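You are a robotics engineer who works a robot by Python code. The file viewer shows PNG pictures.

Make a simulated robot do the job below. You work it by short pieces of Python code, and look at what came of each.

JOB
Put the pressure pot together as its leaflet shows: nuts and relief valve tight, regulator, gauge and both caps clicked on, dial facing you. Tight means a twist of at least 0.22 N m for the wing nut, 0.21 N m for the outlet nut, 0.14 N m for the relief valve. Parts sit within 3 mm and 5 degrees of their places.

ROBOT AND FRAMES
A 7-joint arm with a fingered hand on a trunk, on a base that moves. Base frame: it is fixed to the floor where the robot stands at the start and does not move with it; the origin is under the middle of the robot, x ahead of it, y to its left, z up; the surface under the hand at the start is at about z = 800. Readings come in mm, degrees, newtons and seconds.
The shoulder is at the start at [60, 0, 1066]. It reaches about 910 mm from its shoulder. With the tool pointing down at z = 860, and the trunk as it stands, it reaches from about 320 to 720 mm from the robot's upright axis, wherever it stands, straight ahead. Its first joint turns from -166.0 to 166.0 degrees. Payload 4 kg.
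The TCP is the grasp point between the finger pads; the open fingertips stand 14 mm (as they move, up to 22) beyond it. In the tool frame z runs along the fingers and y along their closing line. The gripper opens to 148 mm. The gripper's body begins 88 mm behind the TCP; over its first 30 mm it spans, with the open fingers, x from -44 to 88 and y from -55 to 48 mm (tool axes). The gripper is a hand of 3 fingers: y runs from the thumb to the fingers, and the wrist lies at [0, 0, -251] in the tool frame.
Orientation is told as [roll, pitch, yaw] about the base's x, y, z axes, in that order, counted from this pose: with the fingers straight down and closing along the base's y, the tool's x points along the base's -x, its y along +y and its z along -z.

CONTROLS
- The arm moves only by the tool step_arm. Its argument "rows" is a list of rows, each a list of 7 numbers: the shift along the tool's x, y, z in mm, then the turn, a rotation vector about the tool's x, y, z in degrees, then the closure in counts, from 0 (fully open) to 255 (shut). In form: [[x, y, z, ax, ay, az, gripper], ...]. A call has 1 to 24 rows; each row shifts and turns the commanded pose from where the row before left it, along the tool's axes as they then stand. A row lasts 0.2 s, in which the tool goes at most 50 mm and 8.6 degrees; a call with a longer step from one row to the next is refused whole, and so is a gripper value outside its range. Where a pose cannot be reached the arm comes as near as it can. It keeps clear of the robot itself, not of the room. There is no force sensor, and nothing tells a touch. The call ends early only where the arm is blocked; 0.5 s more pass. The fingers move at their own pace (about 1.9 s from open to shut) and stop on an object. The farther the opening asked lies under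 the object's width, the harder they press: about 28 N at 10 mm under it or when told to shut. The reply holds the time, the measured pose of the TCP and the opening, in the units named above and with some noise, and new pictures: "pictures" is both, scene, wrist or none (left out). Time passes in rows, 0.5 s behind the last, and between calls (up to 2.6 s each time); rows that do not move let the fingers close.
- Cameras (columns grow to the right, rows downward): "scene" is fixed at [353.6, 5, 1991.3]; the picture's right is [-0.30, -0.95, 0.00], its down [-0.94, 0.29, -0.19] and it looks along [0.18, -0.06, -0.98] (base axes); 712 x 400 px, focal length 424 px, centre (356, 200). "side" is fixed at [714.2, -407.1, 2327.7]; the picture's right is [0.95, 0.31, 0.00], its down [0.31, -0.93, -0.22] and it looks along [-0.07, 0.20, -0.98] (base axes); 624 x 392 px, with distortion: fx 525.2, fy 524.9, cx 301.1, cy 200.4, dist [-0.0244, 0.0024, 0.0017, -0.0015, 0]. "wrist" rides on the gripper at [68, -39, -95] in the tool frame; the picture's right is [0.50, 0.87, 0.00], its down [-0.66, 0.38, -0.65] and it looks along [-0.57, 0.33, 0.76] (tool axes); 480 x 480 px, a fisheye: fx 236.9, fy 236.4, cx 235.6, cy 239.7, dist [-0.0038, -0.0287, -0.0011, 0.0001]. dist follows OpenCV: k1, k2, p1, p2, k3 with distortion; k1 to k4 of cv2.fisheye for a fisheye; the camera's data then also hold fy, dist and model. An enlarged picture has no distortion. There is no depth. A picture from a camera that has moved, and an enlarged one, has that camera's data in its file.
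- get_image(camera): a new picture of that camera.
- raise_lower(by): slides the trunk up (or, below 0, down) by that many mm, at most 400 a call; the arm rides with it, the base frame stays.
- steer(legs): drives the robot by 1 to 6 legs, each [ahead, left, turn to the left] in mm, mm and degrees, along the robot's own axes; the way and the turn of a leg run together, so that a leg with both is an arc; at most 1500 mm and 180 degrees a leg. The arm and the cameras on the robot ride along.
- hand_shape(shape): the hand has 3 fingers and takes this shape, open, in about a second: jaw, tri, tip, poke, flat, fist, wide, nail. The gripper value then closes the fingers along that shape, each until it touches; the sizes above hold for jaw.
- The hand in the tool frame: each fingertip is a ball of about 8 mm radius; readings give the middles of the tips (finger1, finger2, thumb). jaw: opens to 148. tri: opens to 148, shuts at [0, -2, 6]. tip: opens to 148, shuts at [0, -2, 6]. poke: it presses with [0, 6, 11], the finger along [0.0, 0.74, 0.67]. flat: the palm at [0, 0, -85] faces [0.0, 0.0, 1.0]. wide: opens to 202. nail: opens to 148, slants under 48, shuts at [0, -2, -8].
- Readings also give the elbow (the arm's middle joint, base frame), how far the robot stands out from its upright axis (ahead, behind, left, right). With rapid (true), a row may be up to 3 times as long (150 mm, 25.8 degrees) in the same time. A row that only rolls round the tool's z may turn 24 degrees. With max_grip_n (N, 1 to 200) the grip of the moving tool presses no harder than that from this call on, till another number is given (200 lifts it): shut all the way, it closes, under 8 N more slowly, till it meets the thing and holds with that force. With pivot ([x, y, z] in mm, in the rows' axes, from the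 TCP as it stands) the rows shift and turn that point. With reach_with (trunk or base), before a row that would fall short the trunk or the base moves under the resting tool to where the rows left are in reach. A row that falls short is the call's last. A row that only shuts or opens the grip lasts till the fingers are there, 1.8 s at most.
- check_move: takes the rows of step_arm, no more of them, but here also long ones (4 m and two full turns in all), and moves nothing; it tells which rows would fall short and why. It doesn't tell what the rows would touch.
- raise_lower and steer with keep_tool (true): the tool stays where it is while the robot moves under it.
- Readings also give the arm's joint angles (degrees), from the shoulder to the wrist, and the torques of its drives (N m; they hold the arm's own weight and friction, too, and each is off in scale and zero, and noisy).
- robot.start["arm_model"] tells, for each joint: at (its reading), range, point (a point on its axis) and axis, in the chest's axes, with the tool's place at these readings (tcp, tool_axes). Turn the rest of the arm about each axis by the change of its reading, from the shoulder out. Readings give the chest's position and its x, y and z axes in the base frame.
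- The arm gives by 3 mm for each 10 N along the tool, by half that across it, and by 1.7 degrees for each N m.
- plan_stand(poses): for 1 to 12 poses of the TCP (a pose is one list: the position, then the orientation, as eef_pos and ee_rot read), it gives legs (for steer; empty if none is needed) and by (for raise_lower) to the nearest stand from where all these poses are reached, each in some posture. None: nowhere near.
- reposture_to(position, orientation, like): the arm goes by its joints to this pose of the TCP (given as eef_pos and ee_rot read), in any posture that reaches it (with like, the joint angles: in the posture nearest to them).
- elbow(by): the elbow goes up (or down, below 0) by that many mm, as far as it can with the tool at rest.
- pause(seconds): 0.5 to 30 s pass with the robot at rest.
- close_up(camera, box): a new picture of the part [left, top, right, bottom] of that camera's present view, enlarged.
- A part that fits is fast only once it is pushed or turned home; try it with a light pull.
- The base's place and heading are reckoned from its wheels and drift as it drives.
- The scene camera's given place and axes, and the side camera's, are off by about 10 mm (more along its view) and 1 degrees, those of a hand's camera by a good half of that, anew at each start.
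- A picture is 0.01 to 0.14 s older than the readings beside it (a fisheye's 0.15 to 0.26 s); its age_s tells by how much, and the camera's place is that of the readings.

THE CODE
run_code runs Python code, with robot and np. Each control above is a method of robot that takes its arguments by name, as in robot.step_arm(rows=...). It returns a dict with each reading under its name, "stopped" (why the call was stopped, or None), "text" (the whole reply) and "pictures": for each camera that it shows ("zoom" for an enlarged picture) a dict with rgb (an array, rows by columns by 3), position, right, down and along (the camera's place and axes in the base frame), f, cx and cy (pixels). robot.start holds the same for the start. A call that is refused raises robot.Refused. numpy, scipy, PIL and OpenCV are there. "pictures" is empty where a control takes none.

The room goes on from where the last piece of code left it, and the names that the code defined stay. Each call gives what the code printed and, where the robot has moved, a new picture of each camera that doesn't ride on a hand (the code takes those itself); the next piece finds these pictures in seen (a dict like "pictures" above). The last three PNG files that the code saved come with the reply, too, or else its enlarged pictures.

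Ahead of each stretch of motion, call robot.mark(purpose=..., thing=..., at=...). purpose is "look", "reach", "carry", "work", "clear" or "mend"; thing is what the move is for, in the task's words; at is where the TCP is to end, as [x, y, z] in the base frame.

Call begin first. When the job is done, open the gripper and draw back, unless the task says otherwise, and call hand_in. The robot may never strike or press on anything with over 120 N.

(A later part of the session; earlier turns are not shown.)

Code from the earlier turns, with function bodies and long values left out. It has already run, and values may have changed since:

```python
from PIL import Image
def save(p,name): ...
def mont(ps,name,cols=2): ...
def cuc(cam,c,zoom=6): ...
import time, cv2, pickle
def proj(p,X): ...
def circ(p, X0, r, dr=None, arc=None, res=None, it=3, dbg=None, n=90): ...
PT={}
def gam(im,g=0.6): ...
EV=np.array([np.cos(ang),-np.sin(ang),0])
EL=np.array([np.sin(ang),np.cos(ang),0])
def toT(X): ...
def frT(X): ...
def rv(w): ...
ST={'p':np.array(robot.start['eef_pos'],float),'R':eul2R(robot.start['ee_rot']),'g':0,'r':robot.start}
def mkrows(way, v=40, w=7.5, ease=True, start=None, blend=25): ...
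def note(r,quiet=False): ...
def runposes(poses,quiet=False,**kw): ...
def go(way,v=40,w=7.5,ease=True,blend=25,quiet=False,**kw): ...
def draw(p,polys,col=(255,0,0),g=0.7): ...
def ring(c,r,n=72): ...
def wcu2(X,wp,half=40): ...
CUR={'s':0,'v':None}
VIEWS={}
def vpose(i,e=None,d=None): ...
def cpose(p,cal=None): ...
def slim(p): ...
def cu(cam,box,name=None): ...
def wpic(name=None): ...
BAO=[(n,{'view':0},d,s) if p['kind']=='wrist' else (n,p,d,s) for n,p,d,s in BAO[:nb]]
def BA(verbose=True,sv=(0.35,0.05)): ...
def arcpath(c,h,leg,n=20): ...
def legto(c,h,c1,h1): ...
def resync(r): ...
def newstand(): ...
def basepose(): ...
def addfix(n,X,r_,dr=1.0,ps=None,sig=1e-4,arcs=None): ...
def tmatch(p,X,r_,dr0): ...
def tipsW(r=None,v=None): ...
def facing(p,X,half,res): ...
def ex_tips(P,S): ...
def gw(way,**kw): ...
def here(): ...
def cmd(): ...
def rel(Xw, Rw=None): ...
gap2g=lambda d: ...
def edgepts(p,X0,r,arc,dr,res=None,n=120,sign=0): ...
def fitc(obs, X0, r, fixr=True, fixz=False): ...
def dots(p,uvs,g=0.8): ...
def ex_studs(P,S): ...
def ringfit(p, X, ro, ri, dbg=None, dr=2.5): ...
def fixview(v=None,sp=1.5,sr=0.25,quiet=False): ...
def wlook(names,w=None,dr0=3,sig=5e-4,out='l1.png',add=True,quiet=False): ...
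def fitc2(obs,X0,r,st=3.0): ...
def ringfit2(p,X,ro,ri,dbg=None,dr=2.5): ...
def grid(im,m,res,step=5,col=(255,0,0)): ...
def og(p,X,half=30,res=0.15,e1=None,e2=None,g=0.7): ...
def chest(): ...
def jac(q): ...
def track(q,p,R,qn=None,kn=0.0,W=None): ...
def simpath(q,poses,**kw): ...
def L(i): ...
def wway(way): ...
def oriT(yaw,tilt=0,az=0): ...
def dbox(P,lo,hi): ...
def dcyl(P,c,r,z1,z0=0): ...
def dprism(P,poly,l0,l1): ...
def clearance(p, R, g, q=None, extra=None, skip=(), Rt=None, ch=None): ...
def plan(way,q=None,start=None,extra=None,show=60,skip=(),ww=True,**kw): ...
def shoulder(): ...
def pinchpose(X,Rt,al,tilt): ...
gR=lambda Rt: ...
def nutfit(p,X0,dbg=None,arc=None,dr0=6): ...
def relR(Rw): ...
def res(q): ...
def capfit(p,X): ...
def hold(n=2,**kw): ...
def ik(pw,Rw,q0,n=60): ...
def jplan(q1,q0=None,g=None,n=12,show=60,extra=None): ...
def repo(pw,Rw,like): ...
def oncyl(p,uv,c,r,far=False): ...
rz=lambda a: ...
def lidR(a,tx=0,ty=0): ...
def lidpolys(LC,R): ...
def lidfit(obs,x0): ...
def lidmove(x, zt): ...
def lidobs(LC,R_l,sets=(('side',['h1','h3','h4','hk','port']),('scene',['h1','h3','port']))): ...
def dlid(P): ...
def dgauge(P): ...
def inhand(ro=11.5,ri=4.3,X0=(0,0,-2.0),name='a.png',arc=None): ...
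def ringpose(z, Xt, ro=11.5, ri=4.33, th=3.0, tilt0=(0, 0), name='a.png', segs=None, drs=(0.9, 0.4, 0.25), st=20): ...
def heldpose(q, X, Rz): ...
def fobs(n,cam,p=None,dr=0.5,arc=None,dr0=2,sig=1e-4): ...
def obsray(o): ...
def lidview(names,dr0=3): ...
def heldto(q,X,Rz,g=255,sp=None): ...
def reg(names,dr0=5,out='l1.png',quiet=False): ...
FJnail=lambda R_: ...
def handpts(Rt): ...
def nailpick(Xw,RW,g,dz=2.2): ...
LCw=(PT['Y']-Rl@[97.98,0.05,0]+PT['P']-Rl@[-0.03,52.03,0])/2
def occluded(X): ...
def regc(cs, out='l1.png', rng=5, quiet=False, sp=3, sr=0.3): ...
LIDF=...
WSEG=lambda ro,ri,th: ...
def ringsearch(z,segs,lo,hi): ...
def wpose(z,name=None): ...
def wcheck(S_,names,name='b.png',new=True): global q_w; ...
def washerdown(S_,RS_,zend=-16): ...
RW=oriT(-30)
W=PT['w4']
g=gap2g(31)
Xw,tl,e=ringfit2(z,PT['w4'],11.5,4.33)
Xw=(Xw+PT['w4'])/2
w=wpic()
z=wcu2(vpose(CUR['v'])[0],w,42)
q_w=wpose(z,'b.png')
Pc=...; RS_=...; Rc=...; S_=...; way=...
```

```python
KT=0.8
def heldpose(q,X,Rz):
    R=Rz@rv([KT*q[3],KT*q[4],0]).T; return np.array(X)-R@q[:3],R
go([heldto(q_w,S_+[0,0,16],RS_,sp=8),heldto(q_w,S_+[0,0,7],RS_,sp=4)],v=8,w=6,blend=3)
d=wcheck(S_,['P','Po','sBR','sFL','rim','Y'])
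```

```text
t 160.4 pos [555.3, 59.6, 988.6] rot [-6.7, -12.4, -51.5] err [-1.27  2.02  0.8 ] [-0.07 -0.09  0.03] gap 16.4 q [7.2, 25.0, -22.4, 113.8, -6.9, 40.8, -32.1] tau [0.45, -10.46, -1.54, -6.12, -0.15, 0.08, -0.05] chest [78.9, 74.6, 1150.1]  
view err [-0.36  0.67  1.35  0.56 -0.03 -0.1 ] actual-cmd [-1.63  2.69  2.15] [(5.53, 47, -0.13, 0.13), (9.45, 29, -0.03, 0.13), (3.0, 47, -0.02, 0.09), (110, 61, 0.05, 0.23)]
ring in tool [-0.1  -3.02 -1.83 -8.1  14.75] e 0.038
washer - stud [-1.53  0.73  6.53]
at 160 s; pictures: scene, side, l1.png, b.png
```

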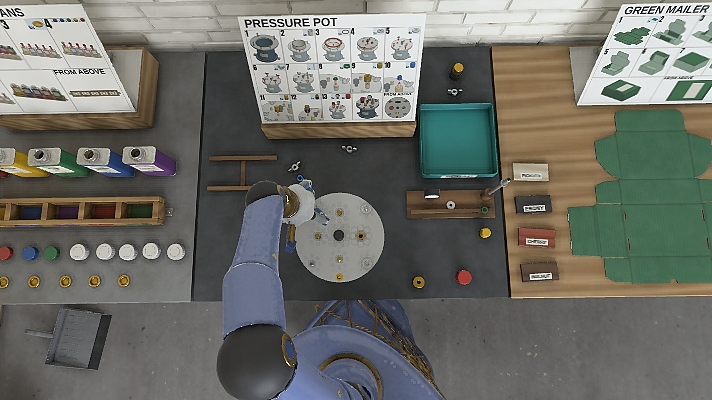

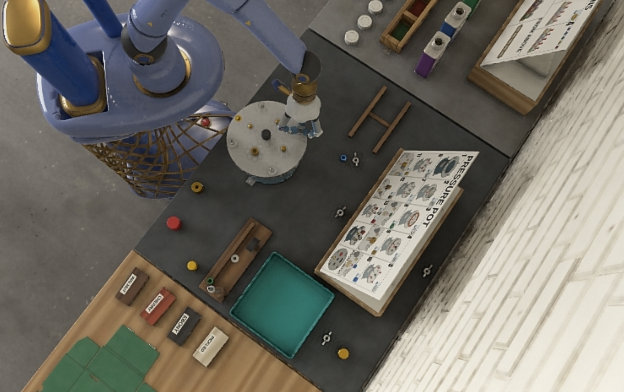

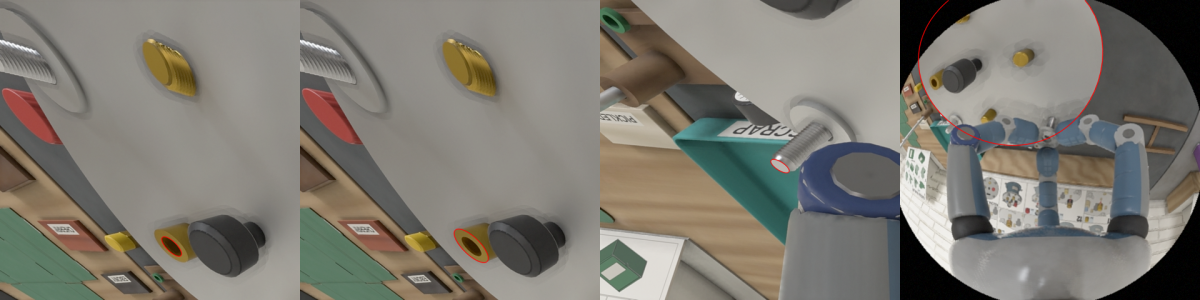

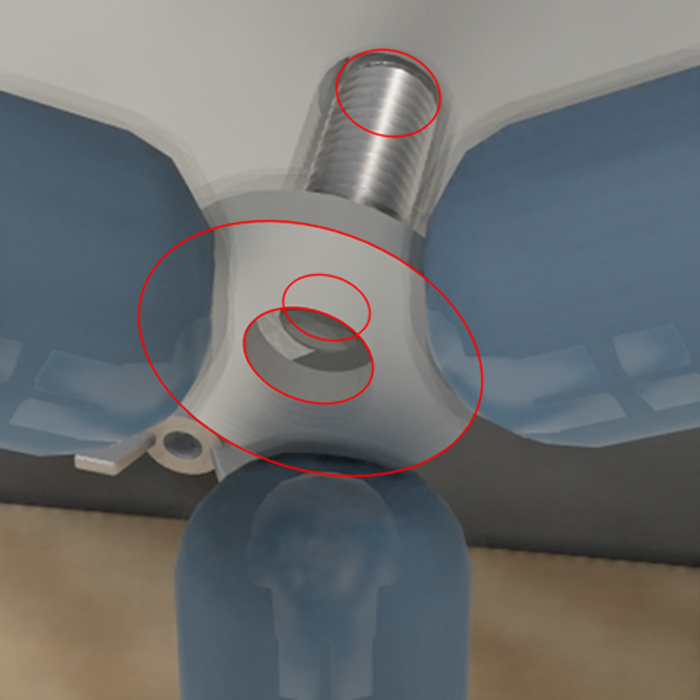

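```python
go([heldto(q_w,S_+[0,0,3.6],RS_,sp=3)],v=3,blend=1)
LIDF['wBR']=(PT['sBR']-[0,0,21.2],11.5,[70,290])
d=wcheck(S_,['Po','sBR','wBR','rim','Y'])
```

```text
t 161.4 pos [556.9, 58.0, 984.7] rot [-7.0, -11.8, -51.5] err [-1.18  1.16 -0.15] [ 0.22  0.19 -0.06] gap 16.4 q [7.8, 25.8, -22.1, 113.2, -6.4, 41.0, -32.8] tau [0.06, -10.39, -1.6, -6.07, -0.2, -0.09, 0.02] chest [78.8, 74.7, 1150.1]  
view err [ 0.1   0.61  0.95  0.36  0.09 -0.3 ] actual-cmd [-1.08  1.76  0.8 ] [(9.45, 29, -0.01, 0.08), (3.0, 47, -0.03, 0.07), (11.5, 29, -0.12, 0.22), (110, 59, 0.1, 0.26)]
ring in tool [-0.23 -2.96 -1.64 -8.22 14.65] e 0.049
washer - stud [ 0.69 -1.02  2.1 ]
at 161 s; pictures: scene, side, l1.png, b.png
```

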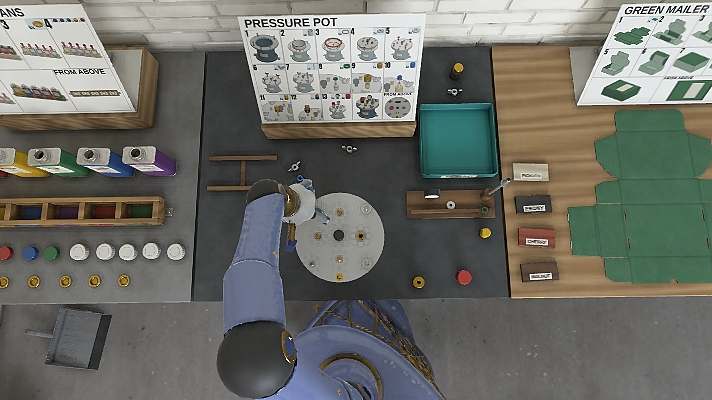

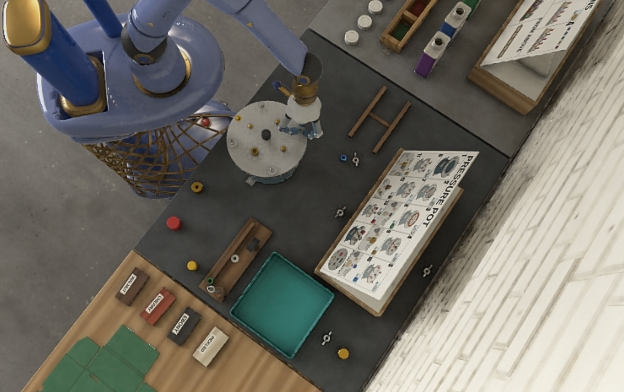

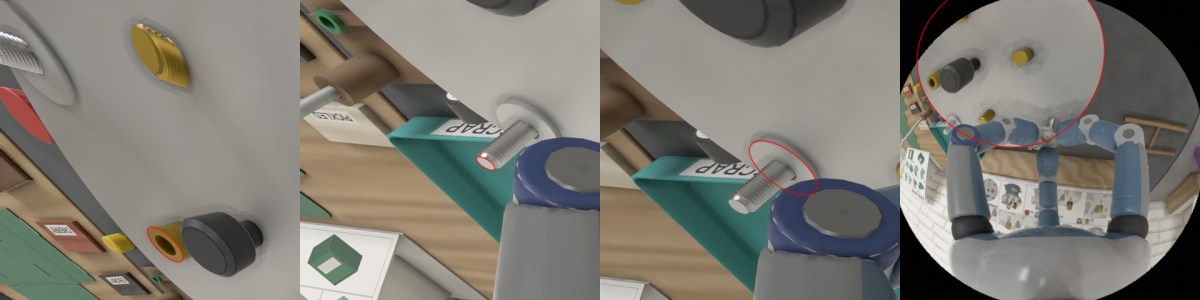

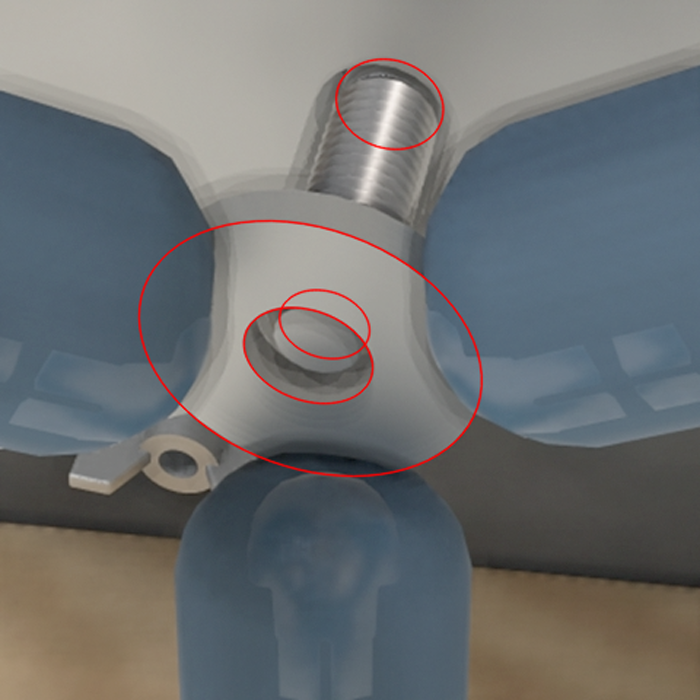

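```python
p0=ST['p'].copy()
go([(p0-[0,0,4],None,255,3),(p0-[0,0,15],None,255,6)],v=6,blend=2)
w=wpic(); z=wcu2(vpose(CUR['v'])[0],w,45); Image.fromarray(cv2.resize(gam(z['rgb'],.8),(600,600),interpolation=cv2.INTER_CUBIC)).save('b.png')
```

```text
t 162.8 pos [558.3, 58.0, 970.1] rot [-7.1, -11.8, -51.5] err [0.22 1.16 0.25] [ 0.16  0.27 -0.08] gap 16.4 q [8.2, 27.6, -21.7, 113.6, -6.1, 38.8, -32.6] tau [0.37, -10.66, -1.66, -5.36, -0.15, -0.13, -0.03] chest [78.8, 74.6, 1150.1]
at 163 s; pictures: scene, side, b.png
```

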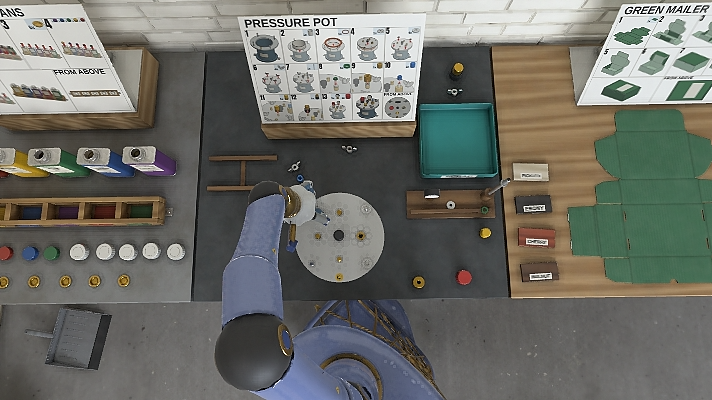

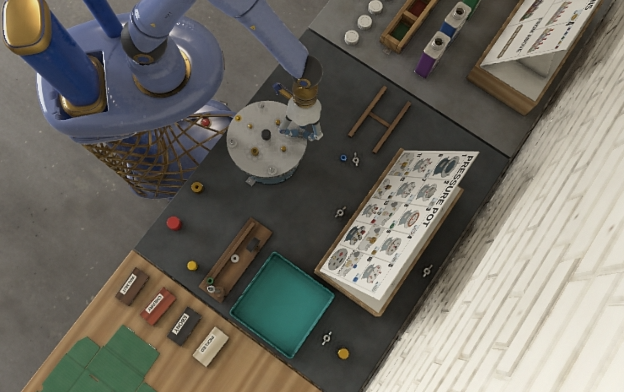

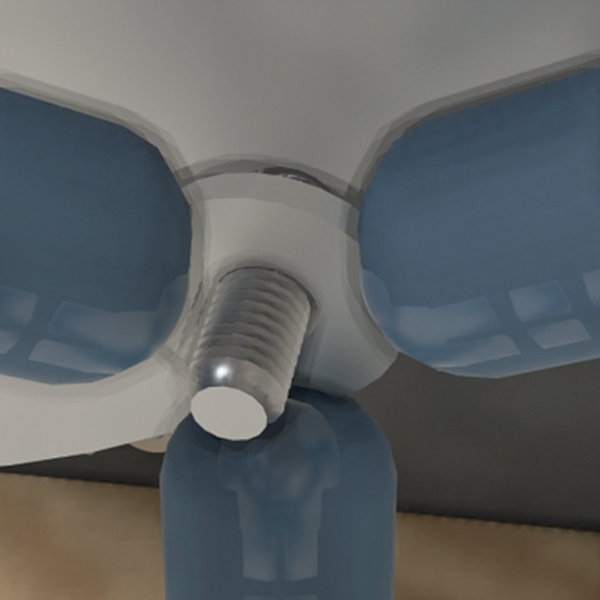

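```python
robot.mark(purpose='clear',thing='washer',at=[float(v) for v in S_+[0,0,25]])
r=runposes([(ST['p'].copy(),ST['R'].copy(),gap2g(35))]); print(r['fingertips'])
w=wpic(); z=wcu2(vpose(CUR['v'])[0],w,45); Image.fromarray(cv2.resize(gam(z['rgb'],.8),(600,600),interpolation=cv2.INTER_CUBIC)).save('b.png')
Pc,Rc=cmd(); RW=oriT(-30); W=PT['w3']; g=gap2g(58); F2=np.array([-37*np.cos(np.radians(30)),37*0.5,6]); Pd=W+[0,0,6.75]-RW@F2
way=[(Pc+[0,0,48],Rc,gap2g(35),25),(frT([515,60,1035]),RW,gap2g(45)),(frT([510,-110,960]),RW,g),(Pd+[0,0,55],RW,g,30),(Pd+[0,0,14],RW,g,14)]
plan(way+[(Pd,RW,g),(Pd+EV*15,RW,g)],v=45,show=30)
if r['finger_gap']>30:
    robot.mark(purpose='reach',thing='washer',at=[float(v) for v in Pd])
    r=gw(way,v=45); print(r['fingertips']); w=wpic(); save(w,'a.png')
    regc([(PT['w3'],4.33),(PT['w3'],11.5,[70,290]),(PT['w3']-[0,0,3],11.5,[-60,60]),(PT['gr'],5.35)])
```

```text
t 164.1 pos [558.4, 58.0, 970.1] rot [-7.1, -11.8, -51.5] err [0.32 1.16 0.25] [ 0.16  0.27 -0.08] gap 33.9 q [8.2, 27.6, -21.7, 113.7, -6.0, 38.8, -32.6] tau [0.33, -10.9, -1.64, -5.62, -0.2, 0.03, -0.02] chest [78.8, 74.6, 1150.1]  
[[21.3, 11.8, -8.2], [-22.3, 12.3, -7.8], [-0.6, -26.3, -7.9]]
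rows 18 q end [  67.   58.  -19.   88.   26.   39. -113.] qmin [   7.   19.  -24.   88.   -7.   38. -114.] qmax [ 67.  58. -19. 113.  26.  51. -33.] {'table': (7.8, 'f1tip', 17), 'pot': (13.8, 'f1link', 0), 'gauge': (28.6, 'f2link', 17), 'studs': (11.3, 'thtip', 0), 'holder': (1.7, 'f2tip', 17)}
t 167.8 pos [438.3, -300.7, 834.0] rot [0.0, 0.1, -47.4] err [-1.35 -0.06 -0.02] [ 0.07  0.07 -0.12] gap 57.8 q [69.9, 53.8, -15.3, 91.7, 20.4, 37.3, -110.2] tau [0.61, -15.45, -1.77, -4.87, 0.07, -0.04, -0.04] chest [78.2, 75.4, 1149.0]  
[[32.0, 17.9, -1.7], [-32.2, 18.4, -1.9], [0.5, -38.3, -2.4]]
view err [ 0.65  0.48  5.   -0.01  0.05  0.  ] actual-cmd [-0.7   0.42  4.98] [(4.33, 47, 0.02, 0.02), (11.5, 20, -0.02, 0.04), (11.5, 16, -0.03, 0.21)]
at 168 s; pictures: scene, side, b.png, a.png, l1.png
```

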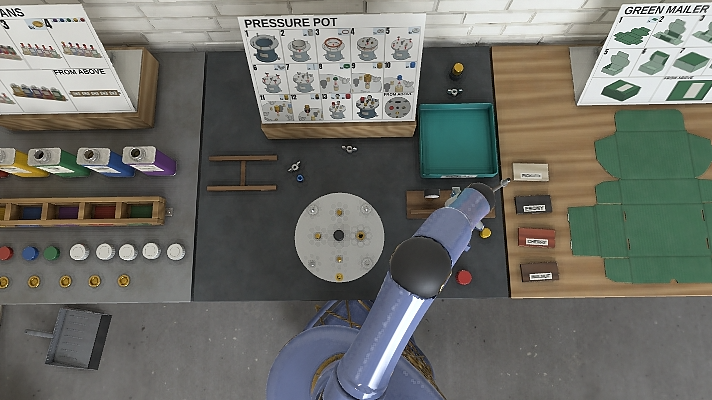

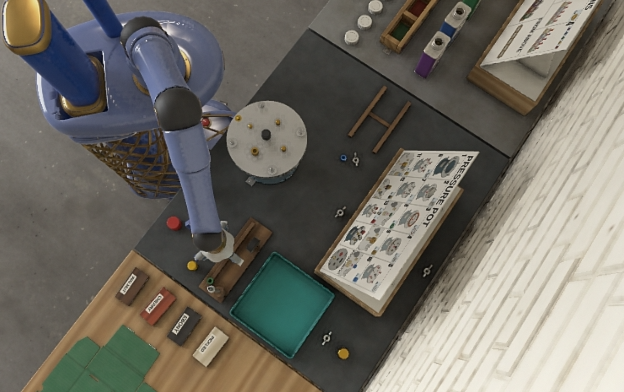

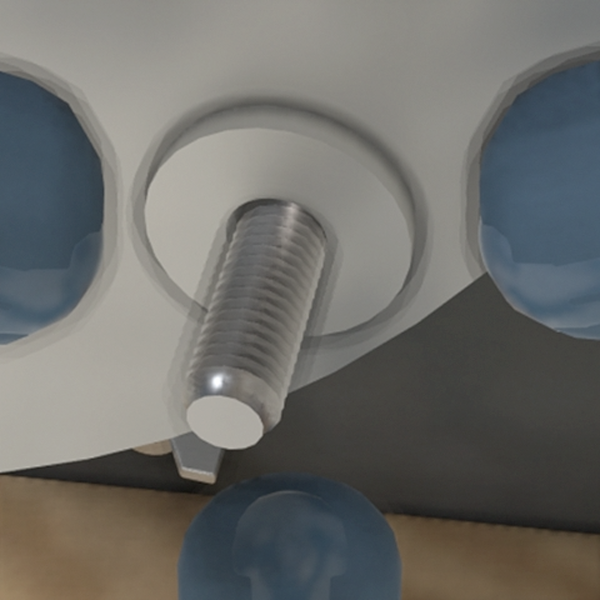

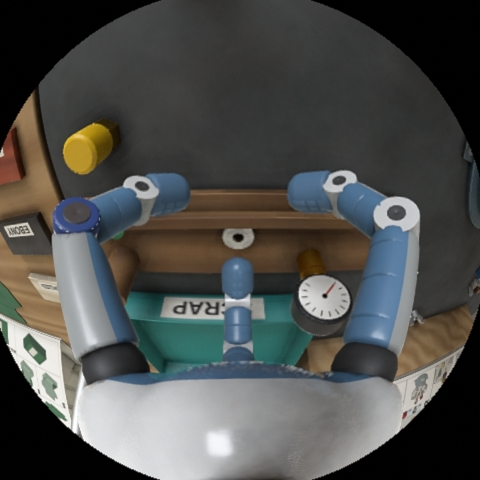

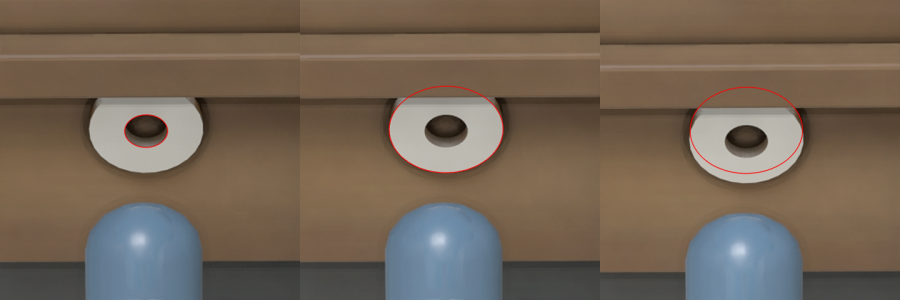

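```python
print({k:v for k,v in CUR['w'].items() if k not in('rgb',)})
w=wpic(); print({k:v for k,v in w.items() if k not in('rgb',)})
regc([(PT['w3'],4.33),(PT['w3'],11.5,[70,290])])
```

```text
{'position': array([ 364.2, -277.8,  928.5]), 'right': array([ 0.3 ,  0.95, -0.  ]), 'down': array([ 0.72, -0.23,  0.65]), 'along': array([ 0.62, -0.2 , -0.76]), 'f': 236.9, 'cx': 235.6, 'cy': 239.7, 'fy': 236.4, 'dist': array([-0.  , -0.03, -0.  ,  0.  ]), 'model': 'fisheye', 'age_s': 0.211, 'view': 63}
{'position': array([ 364.2, -277.8,  928.5]), 'right': array([ 0.3 ,  0.95, -0.  ]), 'down': array([ 0.72, -0.23,  0.65]), 'along': array([ 0.62, -0.2 , -0.76]), 'f': 236.9, 'cx': 235.6, 'cy': 239.7, 'fy': 236.4, 'dist': array([-0.  , -0.03, -0.  ,  0.  ]), 'model': 'fisheye', 'age_s': 0.211, 'view': 64}
view err [0.65 0.46 4.95 0.   0.02 0.  ] actual-cmd [-0.69  0.4   4.93] [(4.33, 47, 0.02, 0.02), (11.5, 20, -0.02, 0.03)]
at 168 s; pictures: l1.png
```

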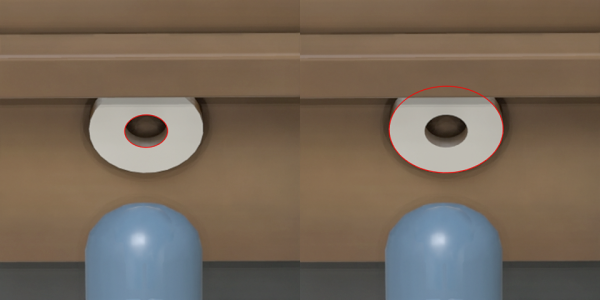

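```python
r=robot.pause(seconds=0.5); note(r)
w=wpic(); print(w['age_s'])
regc([(PT['w3'],4.33),(PT['w3'],11.5,[70,290])])
```

```text
t 168.3 pos [438.3, -300.8, 834.0] rot [0.0, 0.0, -47.4] err [-1.35 -0.16 -0.02] [ 0.    0.   -0.12] gap 57.8 q [70.0, 53.8, -15.2, 91.7, 20.4, 37.2, -110.2] tau [0.17, -15.21, -2.15, -5.02, -0.05, 0.02, -0.02] chest [78.1, 75.4, 1149.0]  
0.22
view err [-0.26  0.9   0.04  0.    0.04  0.  ] actual-cmd [-1.6   0.74  0.02] [(4.33, 47, 0.02, 0.02), (11.5, 20, -0.03, 0.03)]
at 168 s; pictures: scene, side, l1.png
```

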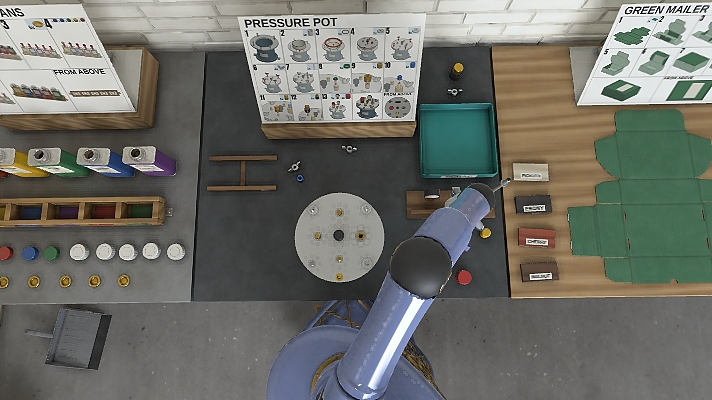

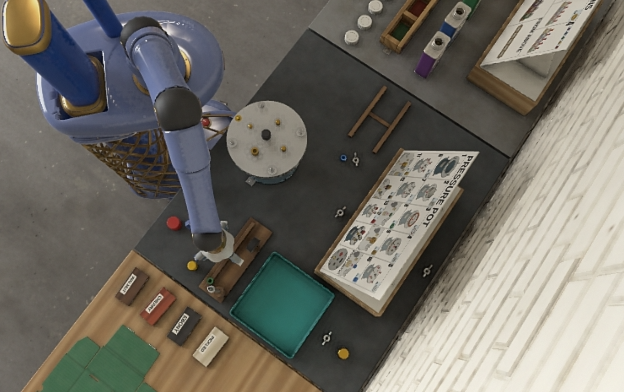

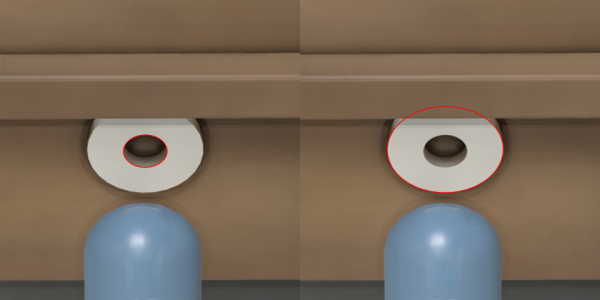

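```python
def go(way,v=40,w=7.5,ease=True,blend=25,quiet=False,settle=1,**kw):
    rows,poses=mkrows(way,v,w,ease,blend=blend); return runposes(poses+[poses[-1]]*settle,quiet,**kw)
g=gap2g(80); F2=np.array([-48*np.cos(np.radians(30)),24,6]); Pd=W+[0,0,6.75]-RW@F2
r=go([(rel(Pd+[0,0,14]),relR(RW),g,5),(rel(Pd+[0,0,3]),relR(RW),g,5)],v=5,blend=2); print(r['fingertips'])
w=wpic(); VIEWS[CUR['v']]['e']=VIEWS[CUR['v']-1]['e'].copy(); T=tipsW()[1]; print('ball - hole',toT(T-W))
z=wcu2(W,w,40); Image.fromarray(cv2.resize(draw(z,[ring(W,4.33),ring(W,11.5)]),(600,600),interpolation=cv2.INTER_CUBIC)).save('b.png')
```

```text
t 169.8 pos [431.2, -297.9, 823.9] rot [0.0, -0.1, -47.0] err [0.45 0.21 0.9 ] [-0.07 -0.03  0.16] gap 79.6 q [71.0, 54.1, -14.3, 93.5, 20.6, 35.0, -111.7] tau [0.7, -14.26, -1.5, -3.95, 0.06, -0.03, -0.06] chest [78.0, 75.6, 1149.1]  
[[40.8, 24.5, 5.3], [-40.8, 23.7, 6.0], [0.3, -47.6, 6.5]]
ball - hole [ 0.8   1.24 10.71]
at 170 s; pictures: scene, side, b.png
```

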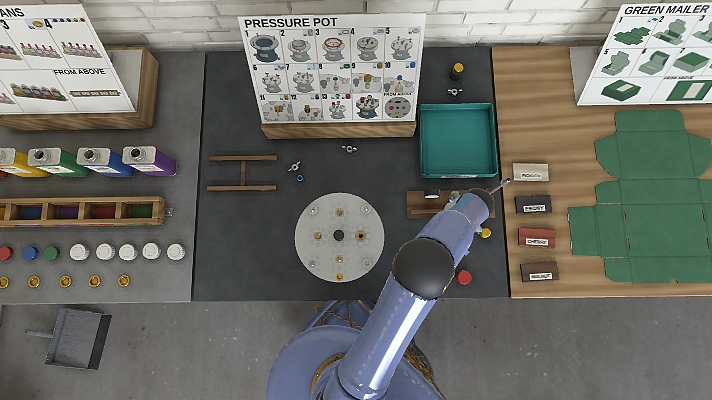

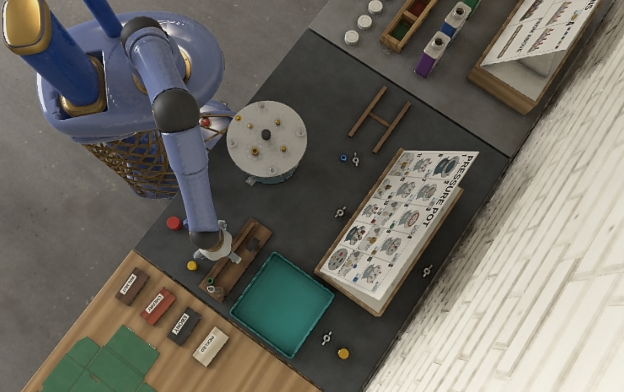

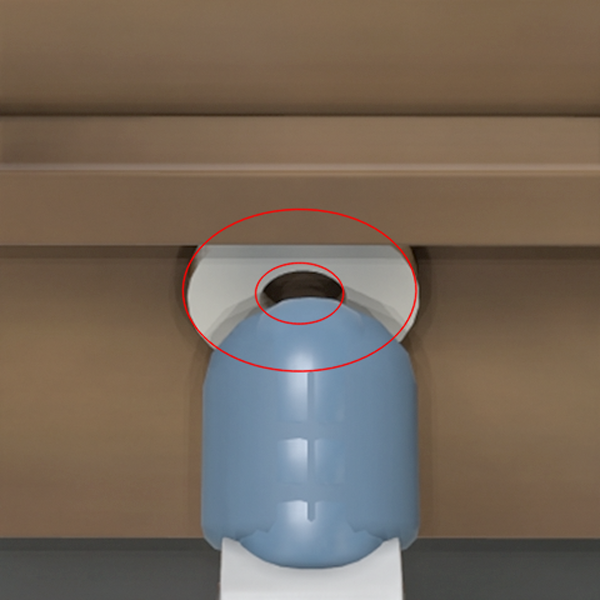

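```python
robot.mark(purpose='work',thing='washer',at=[float(v) for v in Pd+EV*16])
p0=ST['p']-[0,0,4.6]-EL*0.6
r=go([(p0,None,g,3),(p0+EV*16.5,None,g,4)],v=4,blend=1); print(r['fingertips'])
w=wpic(); VIEWS[CUR['v']]['e']=VIEWS[CUR['v']-1]['e'].copy(); W2=W+EV*16
z=wcu2(W2,w,40); Image.fromarray(cv2.resize(draw(z,[ring(W2,4.33),ring(W2,11.5)]),(600,600),interpolation=cv2.INTER_CUBIC)).save('b.png')
```

```text
t 171.9 pos [443.9, -304.0, 821.4] rot [0.3, -0.6, -46.9] err [-2.45 -0.49  3.  ] [-0.23 -0.59  0.26] gap 82.4 q [70.7, 55.7, -14.1, 90.2, 20.6, 36.1, -110.6] tau [-0.92, -12.13, -0.99, -4.46, 0.06, -0.05, 0.01] chest [78.5, 75.6, 1150.6]  
[[40.8, 24.5, 5.3], [-45.1, 25.5, 6.8], [0.3, -47.6, 6.5]]
at 172 s; pictures: scene, side, b.png
```

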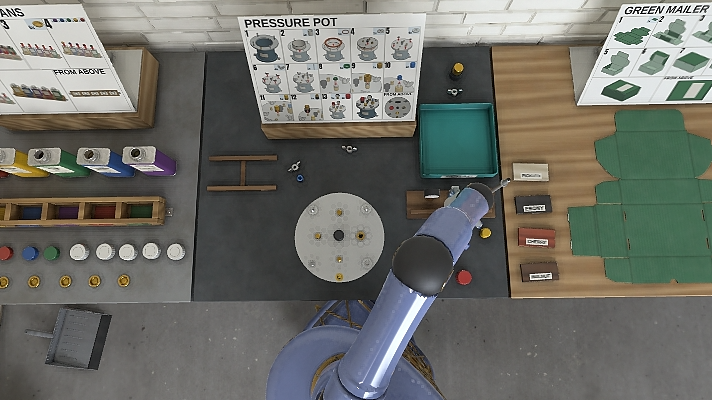

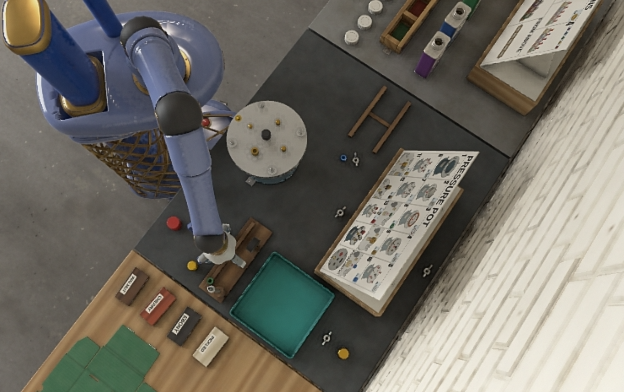

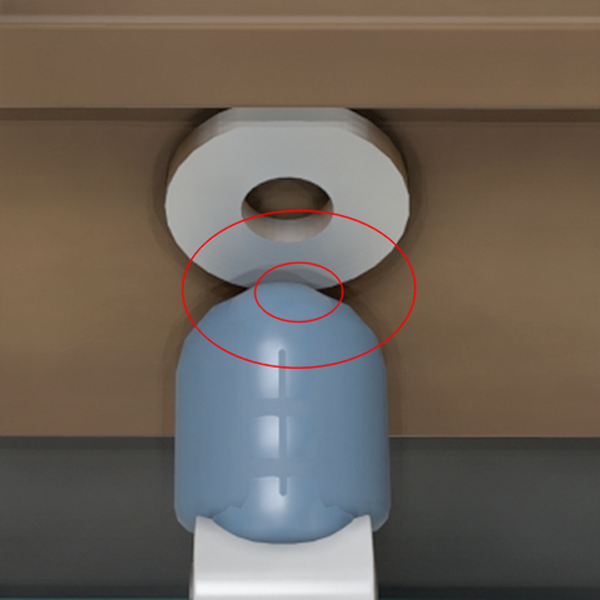

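```python
z=wcu2(W+EV*6,w,30); X1=tmatch(z,W+EV*5,4.33,5); c,rr,e=circ(z,X1,4.33,dr=0.6); print(toT(c),rr,e); print([toT(t).round(1) for t in tipsW()])
Image.fromarray(cv2.resize(gam(z['rgb'],.7),(900,900),interpolation=cv2.INTER_CUBIC)).save('b.png')
P,R=vpose(CUR['v']); T=tipsW()
zz=[wcu2(t,w,28) for t in (T[0],T[2])]; mont([gam(p['rgb'],.7) for p in zz],'a.png',2)
sdz=cuc('side',proj(dict(seen['side']),W)[0],6); save(sdz,'c.png')
```

```text
[ 552.39 -154.82  807.27] 4.360919549455575 0.0017202557511964173
[array([ 492.2, -113.2,  815.9]), array([ 567.3, -154.8,  815.2]), array([ 491.8, -195.9,  814.7])]
at 172 s; pictures: b.png, a.png, c.png
```

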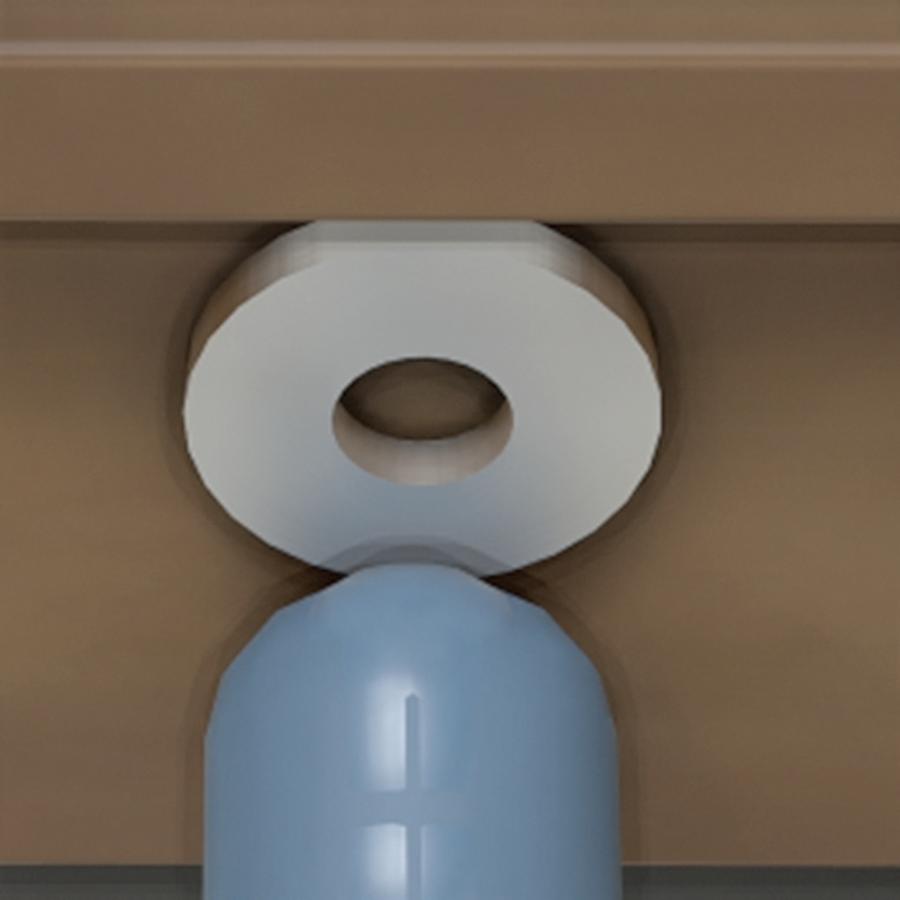

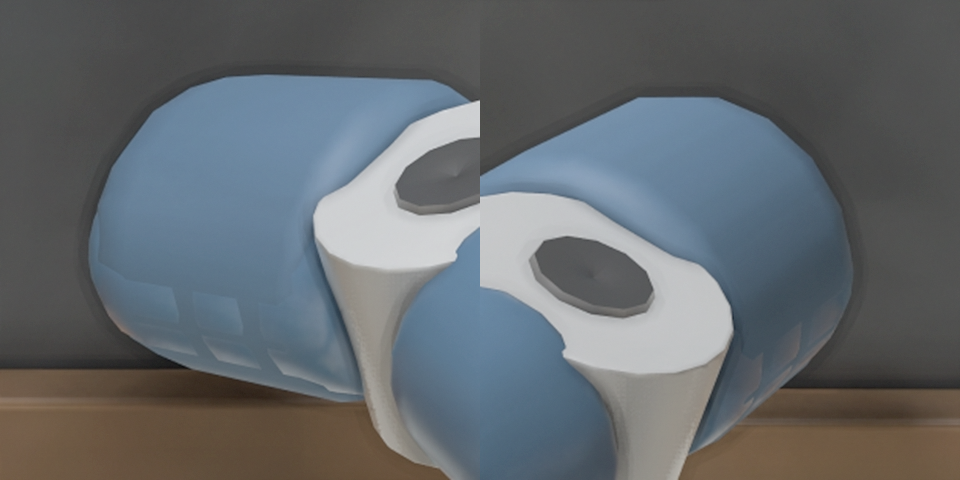

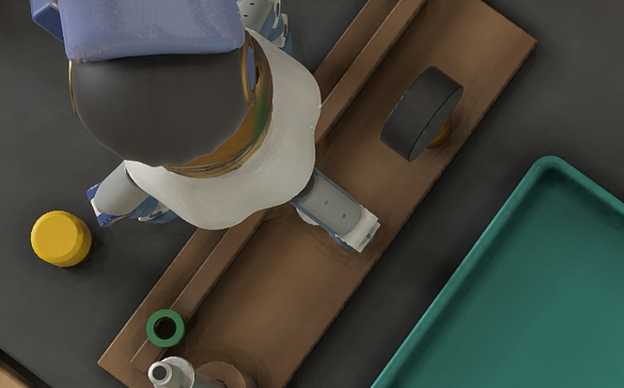

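```python
PT['w3']=c.copy(); W=PT['w3']; BAO[:]=[o for o in BAO if o[0]!='w3']
F2=np.array([-71,41,6.]); Pd=W+EV*2.5+[0,0,7.9]-RW@F2; off=np.array([0.3,-0.9,0])
robot.mark(purpose='mend',thing='washer',at=[float(v) for v in Pd+EV*10])
way=[(cmd()[0]+[0,0,10],RW,gap2g(84),6),(Pd+[0,0,9],RW,0,10),(Pd+[0,0,3],RW,0,4)]
plan(way+[(Pd,RW,0),(Pd+EV*10,RW,0)],v=10,show=30); print([toT(Pd+RW@np.array(t)).round() for t in ([71,41,6],[0,-82,6])])
r=gw(way,v=10,blend=4); print(r['fingertips'])
w=wpic(); VIEWS[CUR['v']]['e']=VIEWS[CUR['v']-1]['e'].copy(); T=tipsW()[1]; print('ball - hole',toT(T-W))
z=wcu2(W,w,30); Image.fromarray(cv2.resize(draw(z,[ring(W,4.33),ring(W,11.5)]),(600,600),interpolation=cv2.INTER_CUBIC)).save('b.png')
```

```text
rows 10 q end [  71.   53.  -16.   97.   23.   33. -115.] qmin [  70.   52.  -16.   89.   21.   33. -115.] qmax [  72.   56.  -15.   98.   23.   37. -110.] {'table': (8.9, 'f1tip', 8), 'gauge': (29.2, 'f2link', 0), 'holder': (2.9, 'f2tip', 8)}
[array([432., -84., 815.]), array([ 432., -226.,  815.])]
t 174.0 pos [402.8, -290.1, 823.8] rot [-0.1, 0.0, -47.0] err [-0.15  0.49 -0.37] [-0.07  0.07  0.28] gap 147.8 q [72.5, 51.7, -14.5, 99.2, 21.8, 31.9, -115.5] tau [-0.19, -14.29, -1.84, -4.74, -0.01, 0.08, 0.01] chest [78.3, 74.7, 1152.2]  
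[[71.3, 40.4, 5.7], [-71.5, 41.4, 6.1], [-0.1, -82.8, 5.8]]
ball - hole [ 2.32  1.7  10.35]
at 174 s; pictures: scene, side, b.png
```

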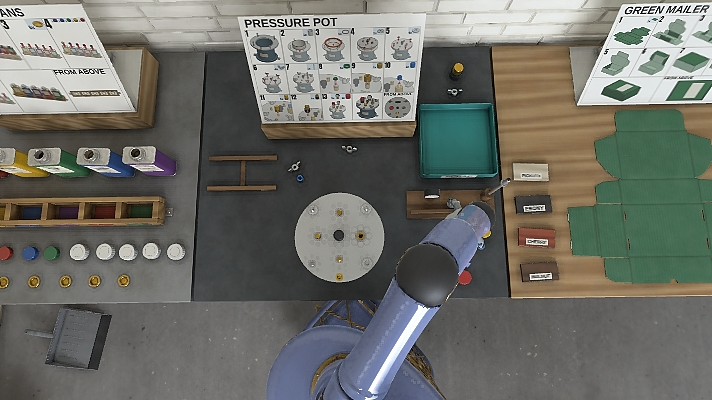

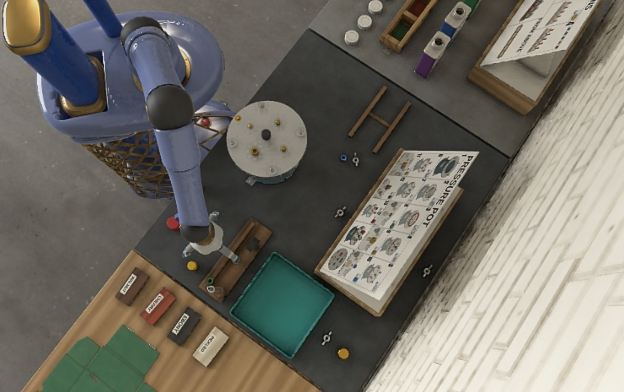

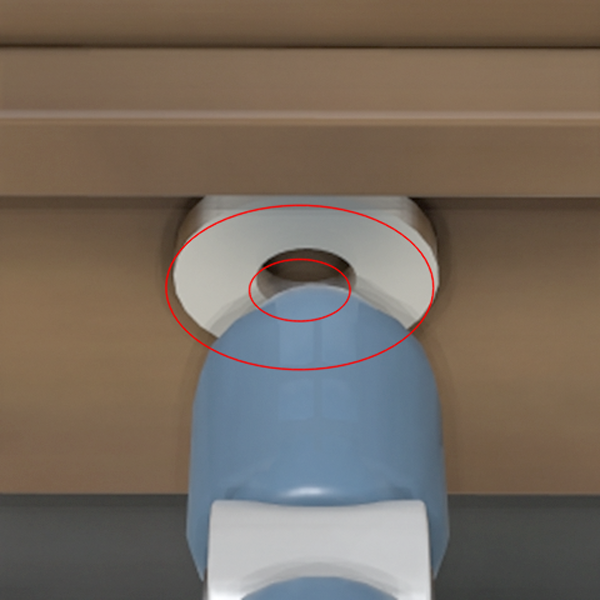

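```python
robot.mark(purpose='work',thing='washer',at=[float(v) for v in Pd+EV*10])
p0=ST['p']-[0,0,4.4]-EL*1.0-EV*0.8
r=go([(p0,None,0,3),(p0+EV*11.5,None,0,4)],v=4,blend=1); print(r['fingertips'])
w=wpic(); VIEWS[CUR['v']]['e']=VIEWS[CUR['v']-1]['e'].copy(); W2=W+EV*10
z=wcu2(W2,w,30); Image.fromarray(cv2.resize(draw(z,[ring(W2,4.33),ring(W2,11.5)]),(600,600),interpolation=cv2.INTER_CUBIC)).save('b.png')
```

```text
t 175.5 pos [412.2, -295.3, 821.2] rot [0.3, -0.3, -46.9] err [-0.69 -0.62  1.43] [-0.02 -0.42  0.38] gap 147.8 q [72.4, 53.1, -14.2, 96.9, 21.9, 32.4, -114.7] tau [0.21, -13.68, -1.57, -4.06, -0.01, -0.01, -0.03] chest [78.2, 74.8, 1152.2]  
[[71.3, 40.4, 5.7], [-71.5, 41.4, 6.1], [0.3, -82.0, 6.5]]
at 176 s; pictures: scene, side, b.png
```

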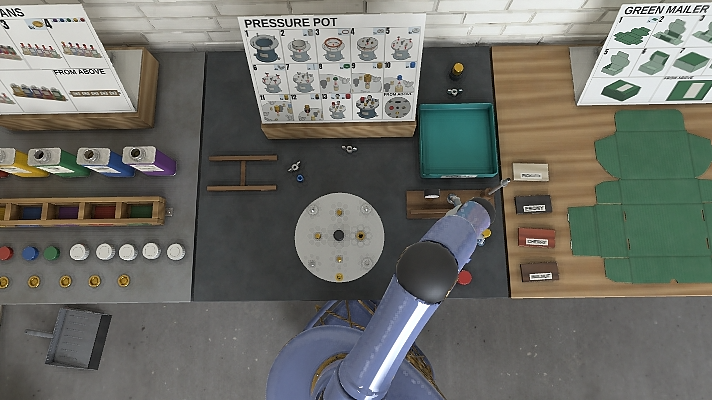

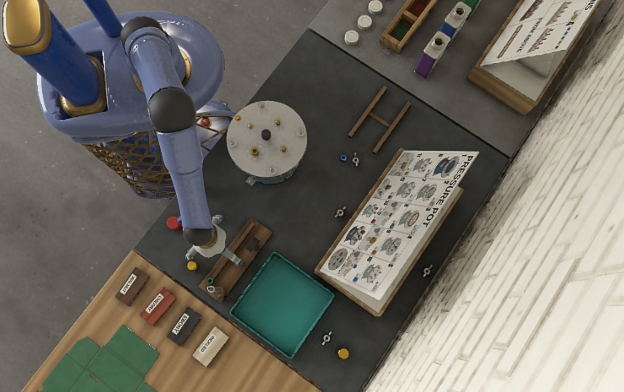

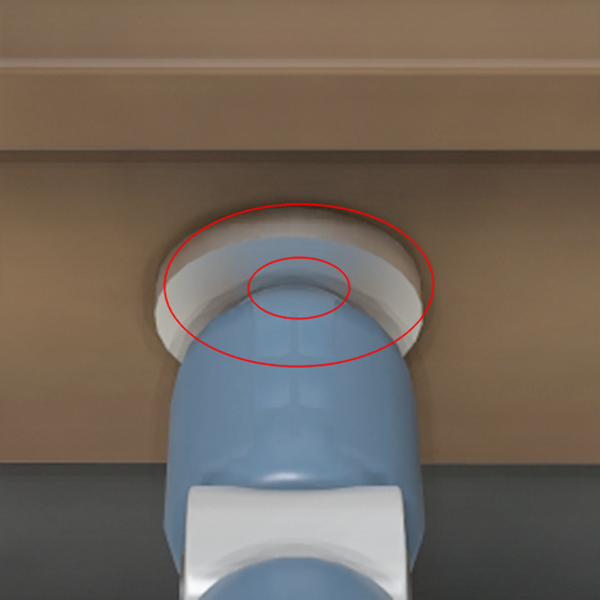

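```python
W=frT([565.5,-154.2,807.3]); PT['w3']=W.copy(); g=gap2g(31); Pc,Rc=cmd()
robot.mark(purpose='reach',thing='washer',at=[float(v) for v in W-[0,0,2]])
way=[(Pc+[0,0,20],RW,0,10),(Pc+[0,0,24]+EV*15,RW,gap2g(70),10),(W-EV*10+[0,0,34],RW,g,14),(W-EV*1.5+[0,0,26],RW,g,8),(W-EV*1.5+[0,0,10],RW,g,6)]
plan(way+[(W-EV*1.5-[0,0,1],RW,g)],v=10,show=30,blend=5)
r=gw(way,v=10,blend=5); print(r['fingertips'])
w=wpic(); VIEWS[CUR['v']]['e']=VIEWS[CUR['v']-1]['e'].copy()
z=wcu2(W,w,35); X1=tmatch(z,W,4.33,5); dbg=[]; Xw,tl,e=ringfit2(z,X1,11.5,4.33,dbg); print(toT(X1),toT(Xw),tl,e); mont(dbg,'b.png',1); save(w,'a.png')
```

```text
rows 14 q end [  66.   64.  -18.   77.   24.   43. -108.] qmin [  66.   51.  -18.   77.   22.   33. -114.] qmax [  72.   64.  -15.   97.   24.   45. -107.] {'table': (8.0, 'f1tip', 13), 'tray': (2.1, 'f2link', 13), 'gauge': (10.8, 'f1link', 9), 'holder': (1.8, 'f1link', 13)}
t 178.7 pos [489.5, -317.1, 815.8] rot [0.0, 0.0, -47.0] err [-0.63 -0.06 -1.5 ] [0.   0.   0.28] gap 31.3 q [67.9, 61.5, -15.5, 78.3, 20.1, 43.0, -105.5] tau [0.49, -16.25, -2.01, -5.53, 0.03, -0.07, -0.04] chest [78.4, 74.6, 1152.1]  
[[20.3, 10.6, -8.9], [-20.1, 11.5, -8.4], [-0.3, -23.9, -8.2]]
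[ 564.15 -156.29  807.3 ] [ 565.6  -156.28  805.21] [-0.09 -0.04] 0.026408997531904177
at 179 s; pictures: scene, side, b.png, a.png
```

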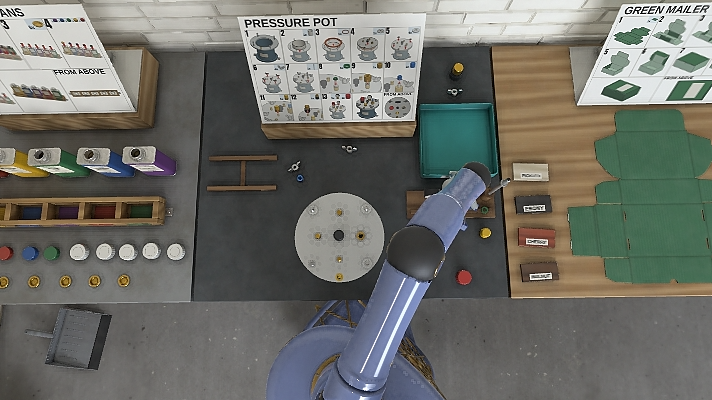

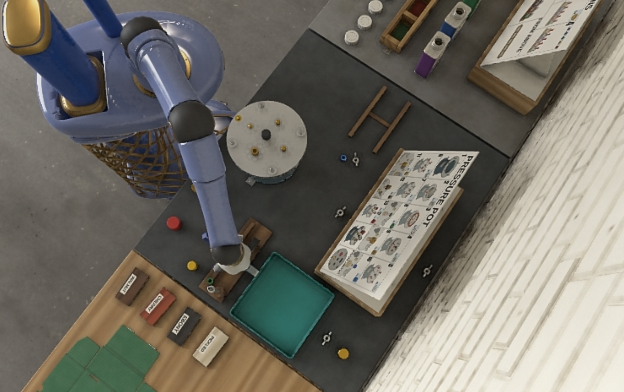

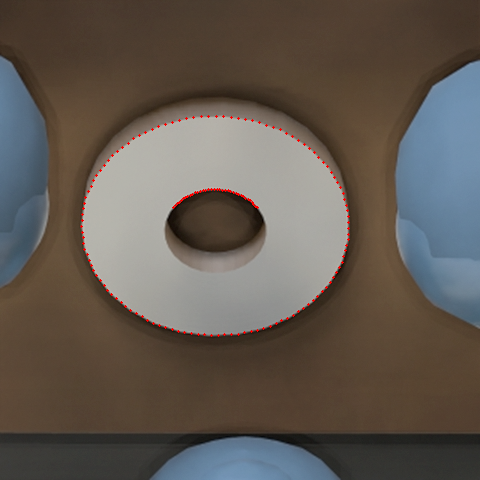

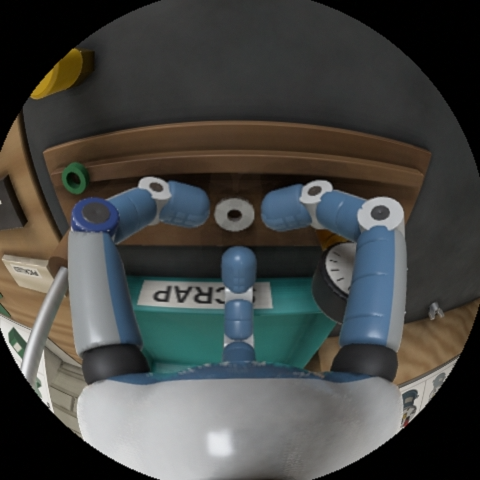

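```python
def nailpick(Xw,RW,g,dz=2.2):
    Pg=Xw-[0,0,dz]
    go([(rel(Pg+[0,0,5]),relR(RW),g,6),(rel(Pg),relR(RW),g,3)],v=6,blend=2,settle=0); print(ST['r']['fingertips'])
    r=runposes([(ST['p'].copy(),ST['R'].copy(),255)]*2,max_grip_n=5); print(r['fingertips'])
nailpick(Xw-EV*1.0,RW,g,dz=2.5)
w=wpic(); z=wcu2(vpose(CUR['v'])[0],w,42); q_w=wpose(z,'b.png')
```

```text
t 179.9 pos [489.9, -320.8, 806.9] rot [-0.1, -0.1, -47.5] err [-1.07 -0.74  2.73] [-0.14  0.04  0.06] gap 31.3 q [68.3, 63.3, -15.3, 76.6, 20.3, 42.7, -105.1] tau [0.93, -14.07, -1.97, -4.6, -0.03, -0.32, 0.02] chest [78.1, 74.9, 1152.3]  
[[19.9, 12.0, -8.7], [-20.1, 11.5, -8.4], [-0.4, -22.3, -7.6]]
t 180.8 pos [490.1, -321.1, 806.8] rot [0.0, -0.2, -47.5] err [-0.87 -1.04  2.63] [-0.15 -0.1   0.06] gap 16.7 q [68.3, 63.2, -15.3, 76.8, 20.3, 42.7, -105.1] tau [0.28, -14.01, -1.22, -3.96, 0.1, 0.14, -0.04] chest [78.0, 74.9, 1152.2]  
[[13.1, 9.1, -8.1], [-13.8, 7.6, -8.6], [-0.4, -16.4, -7.6]]
ring in tool [-0.21 -0.27 -1.79 -0.39 -0.27] e 0.033
at 181 s; pictures: scene, side, b.png
```

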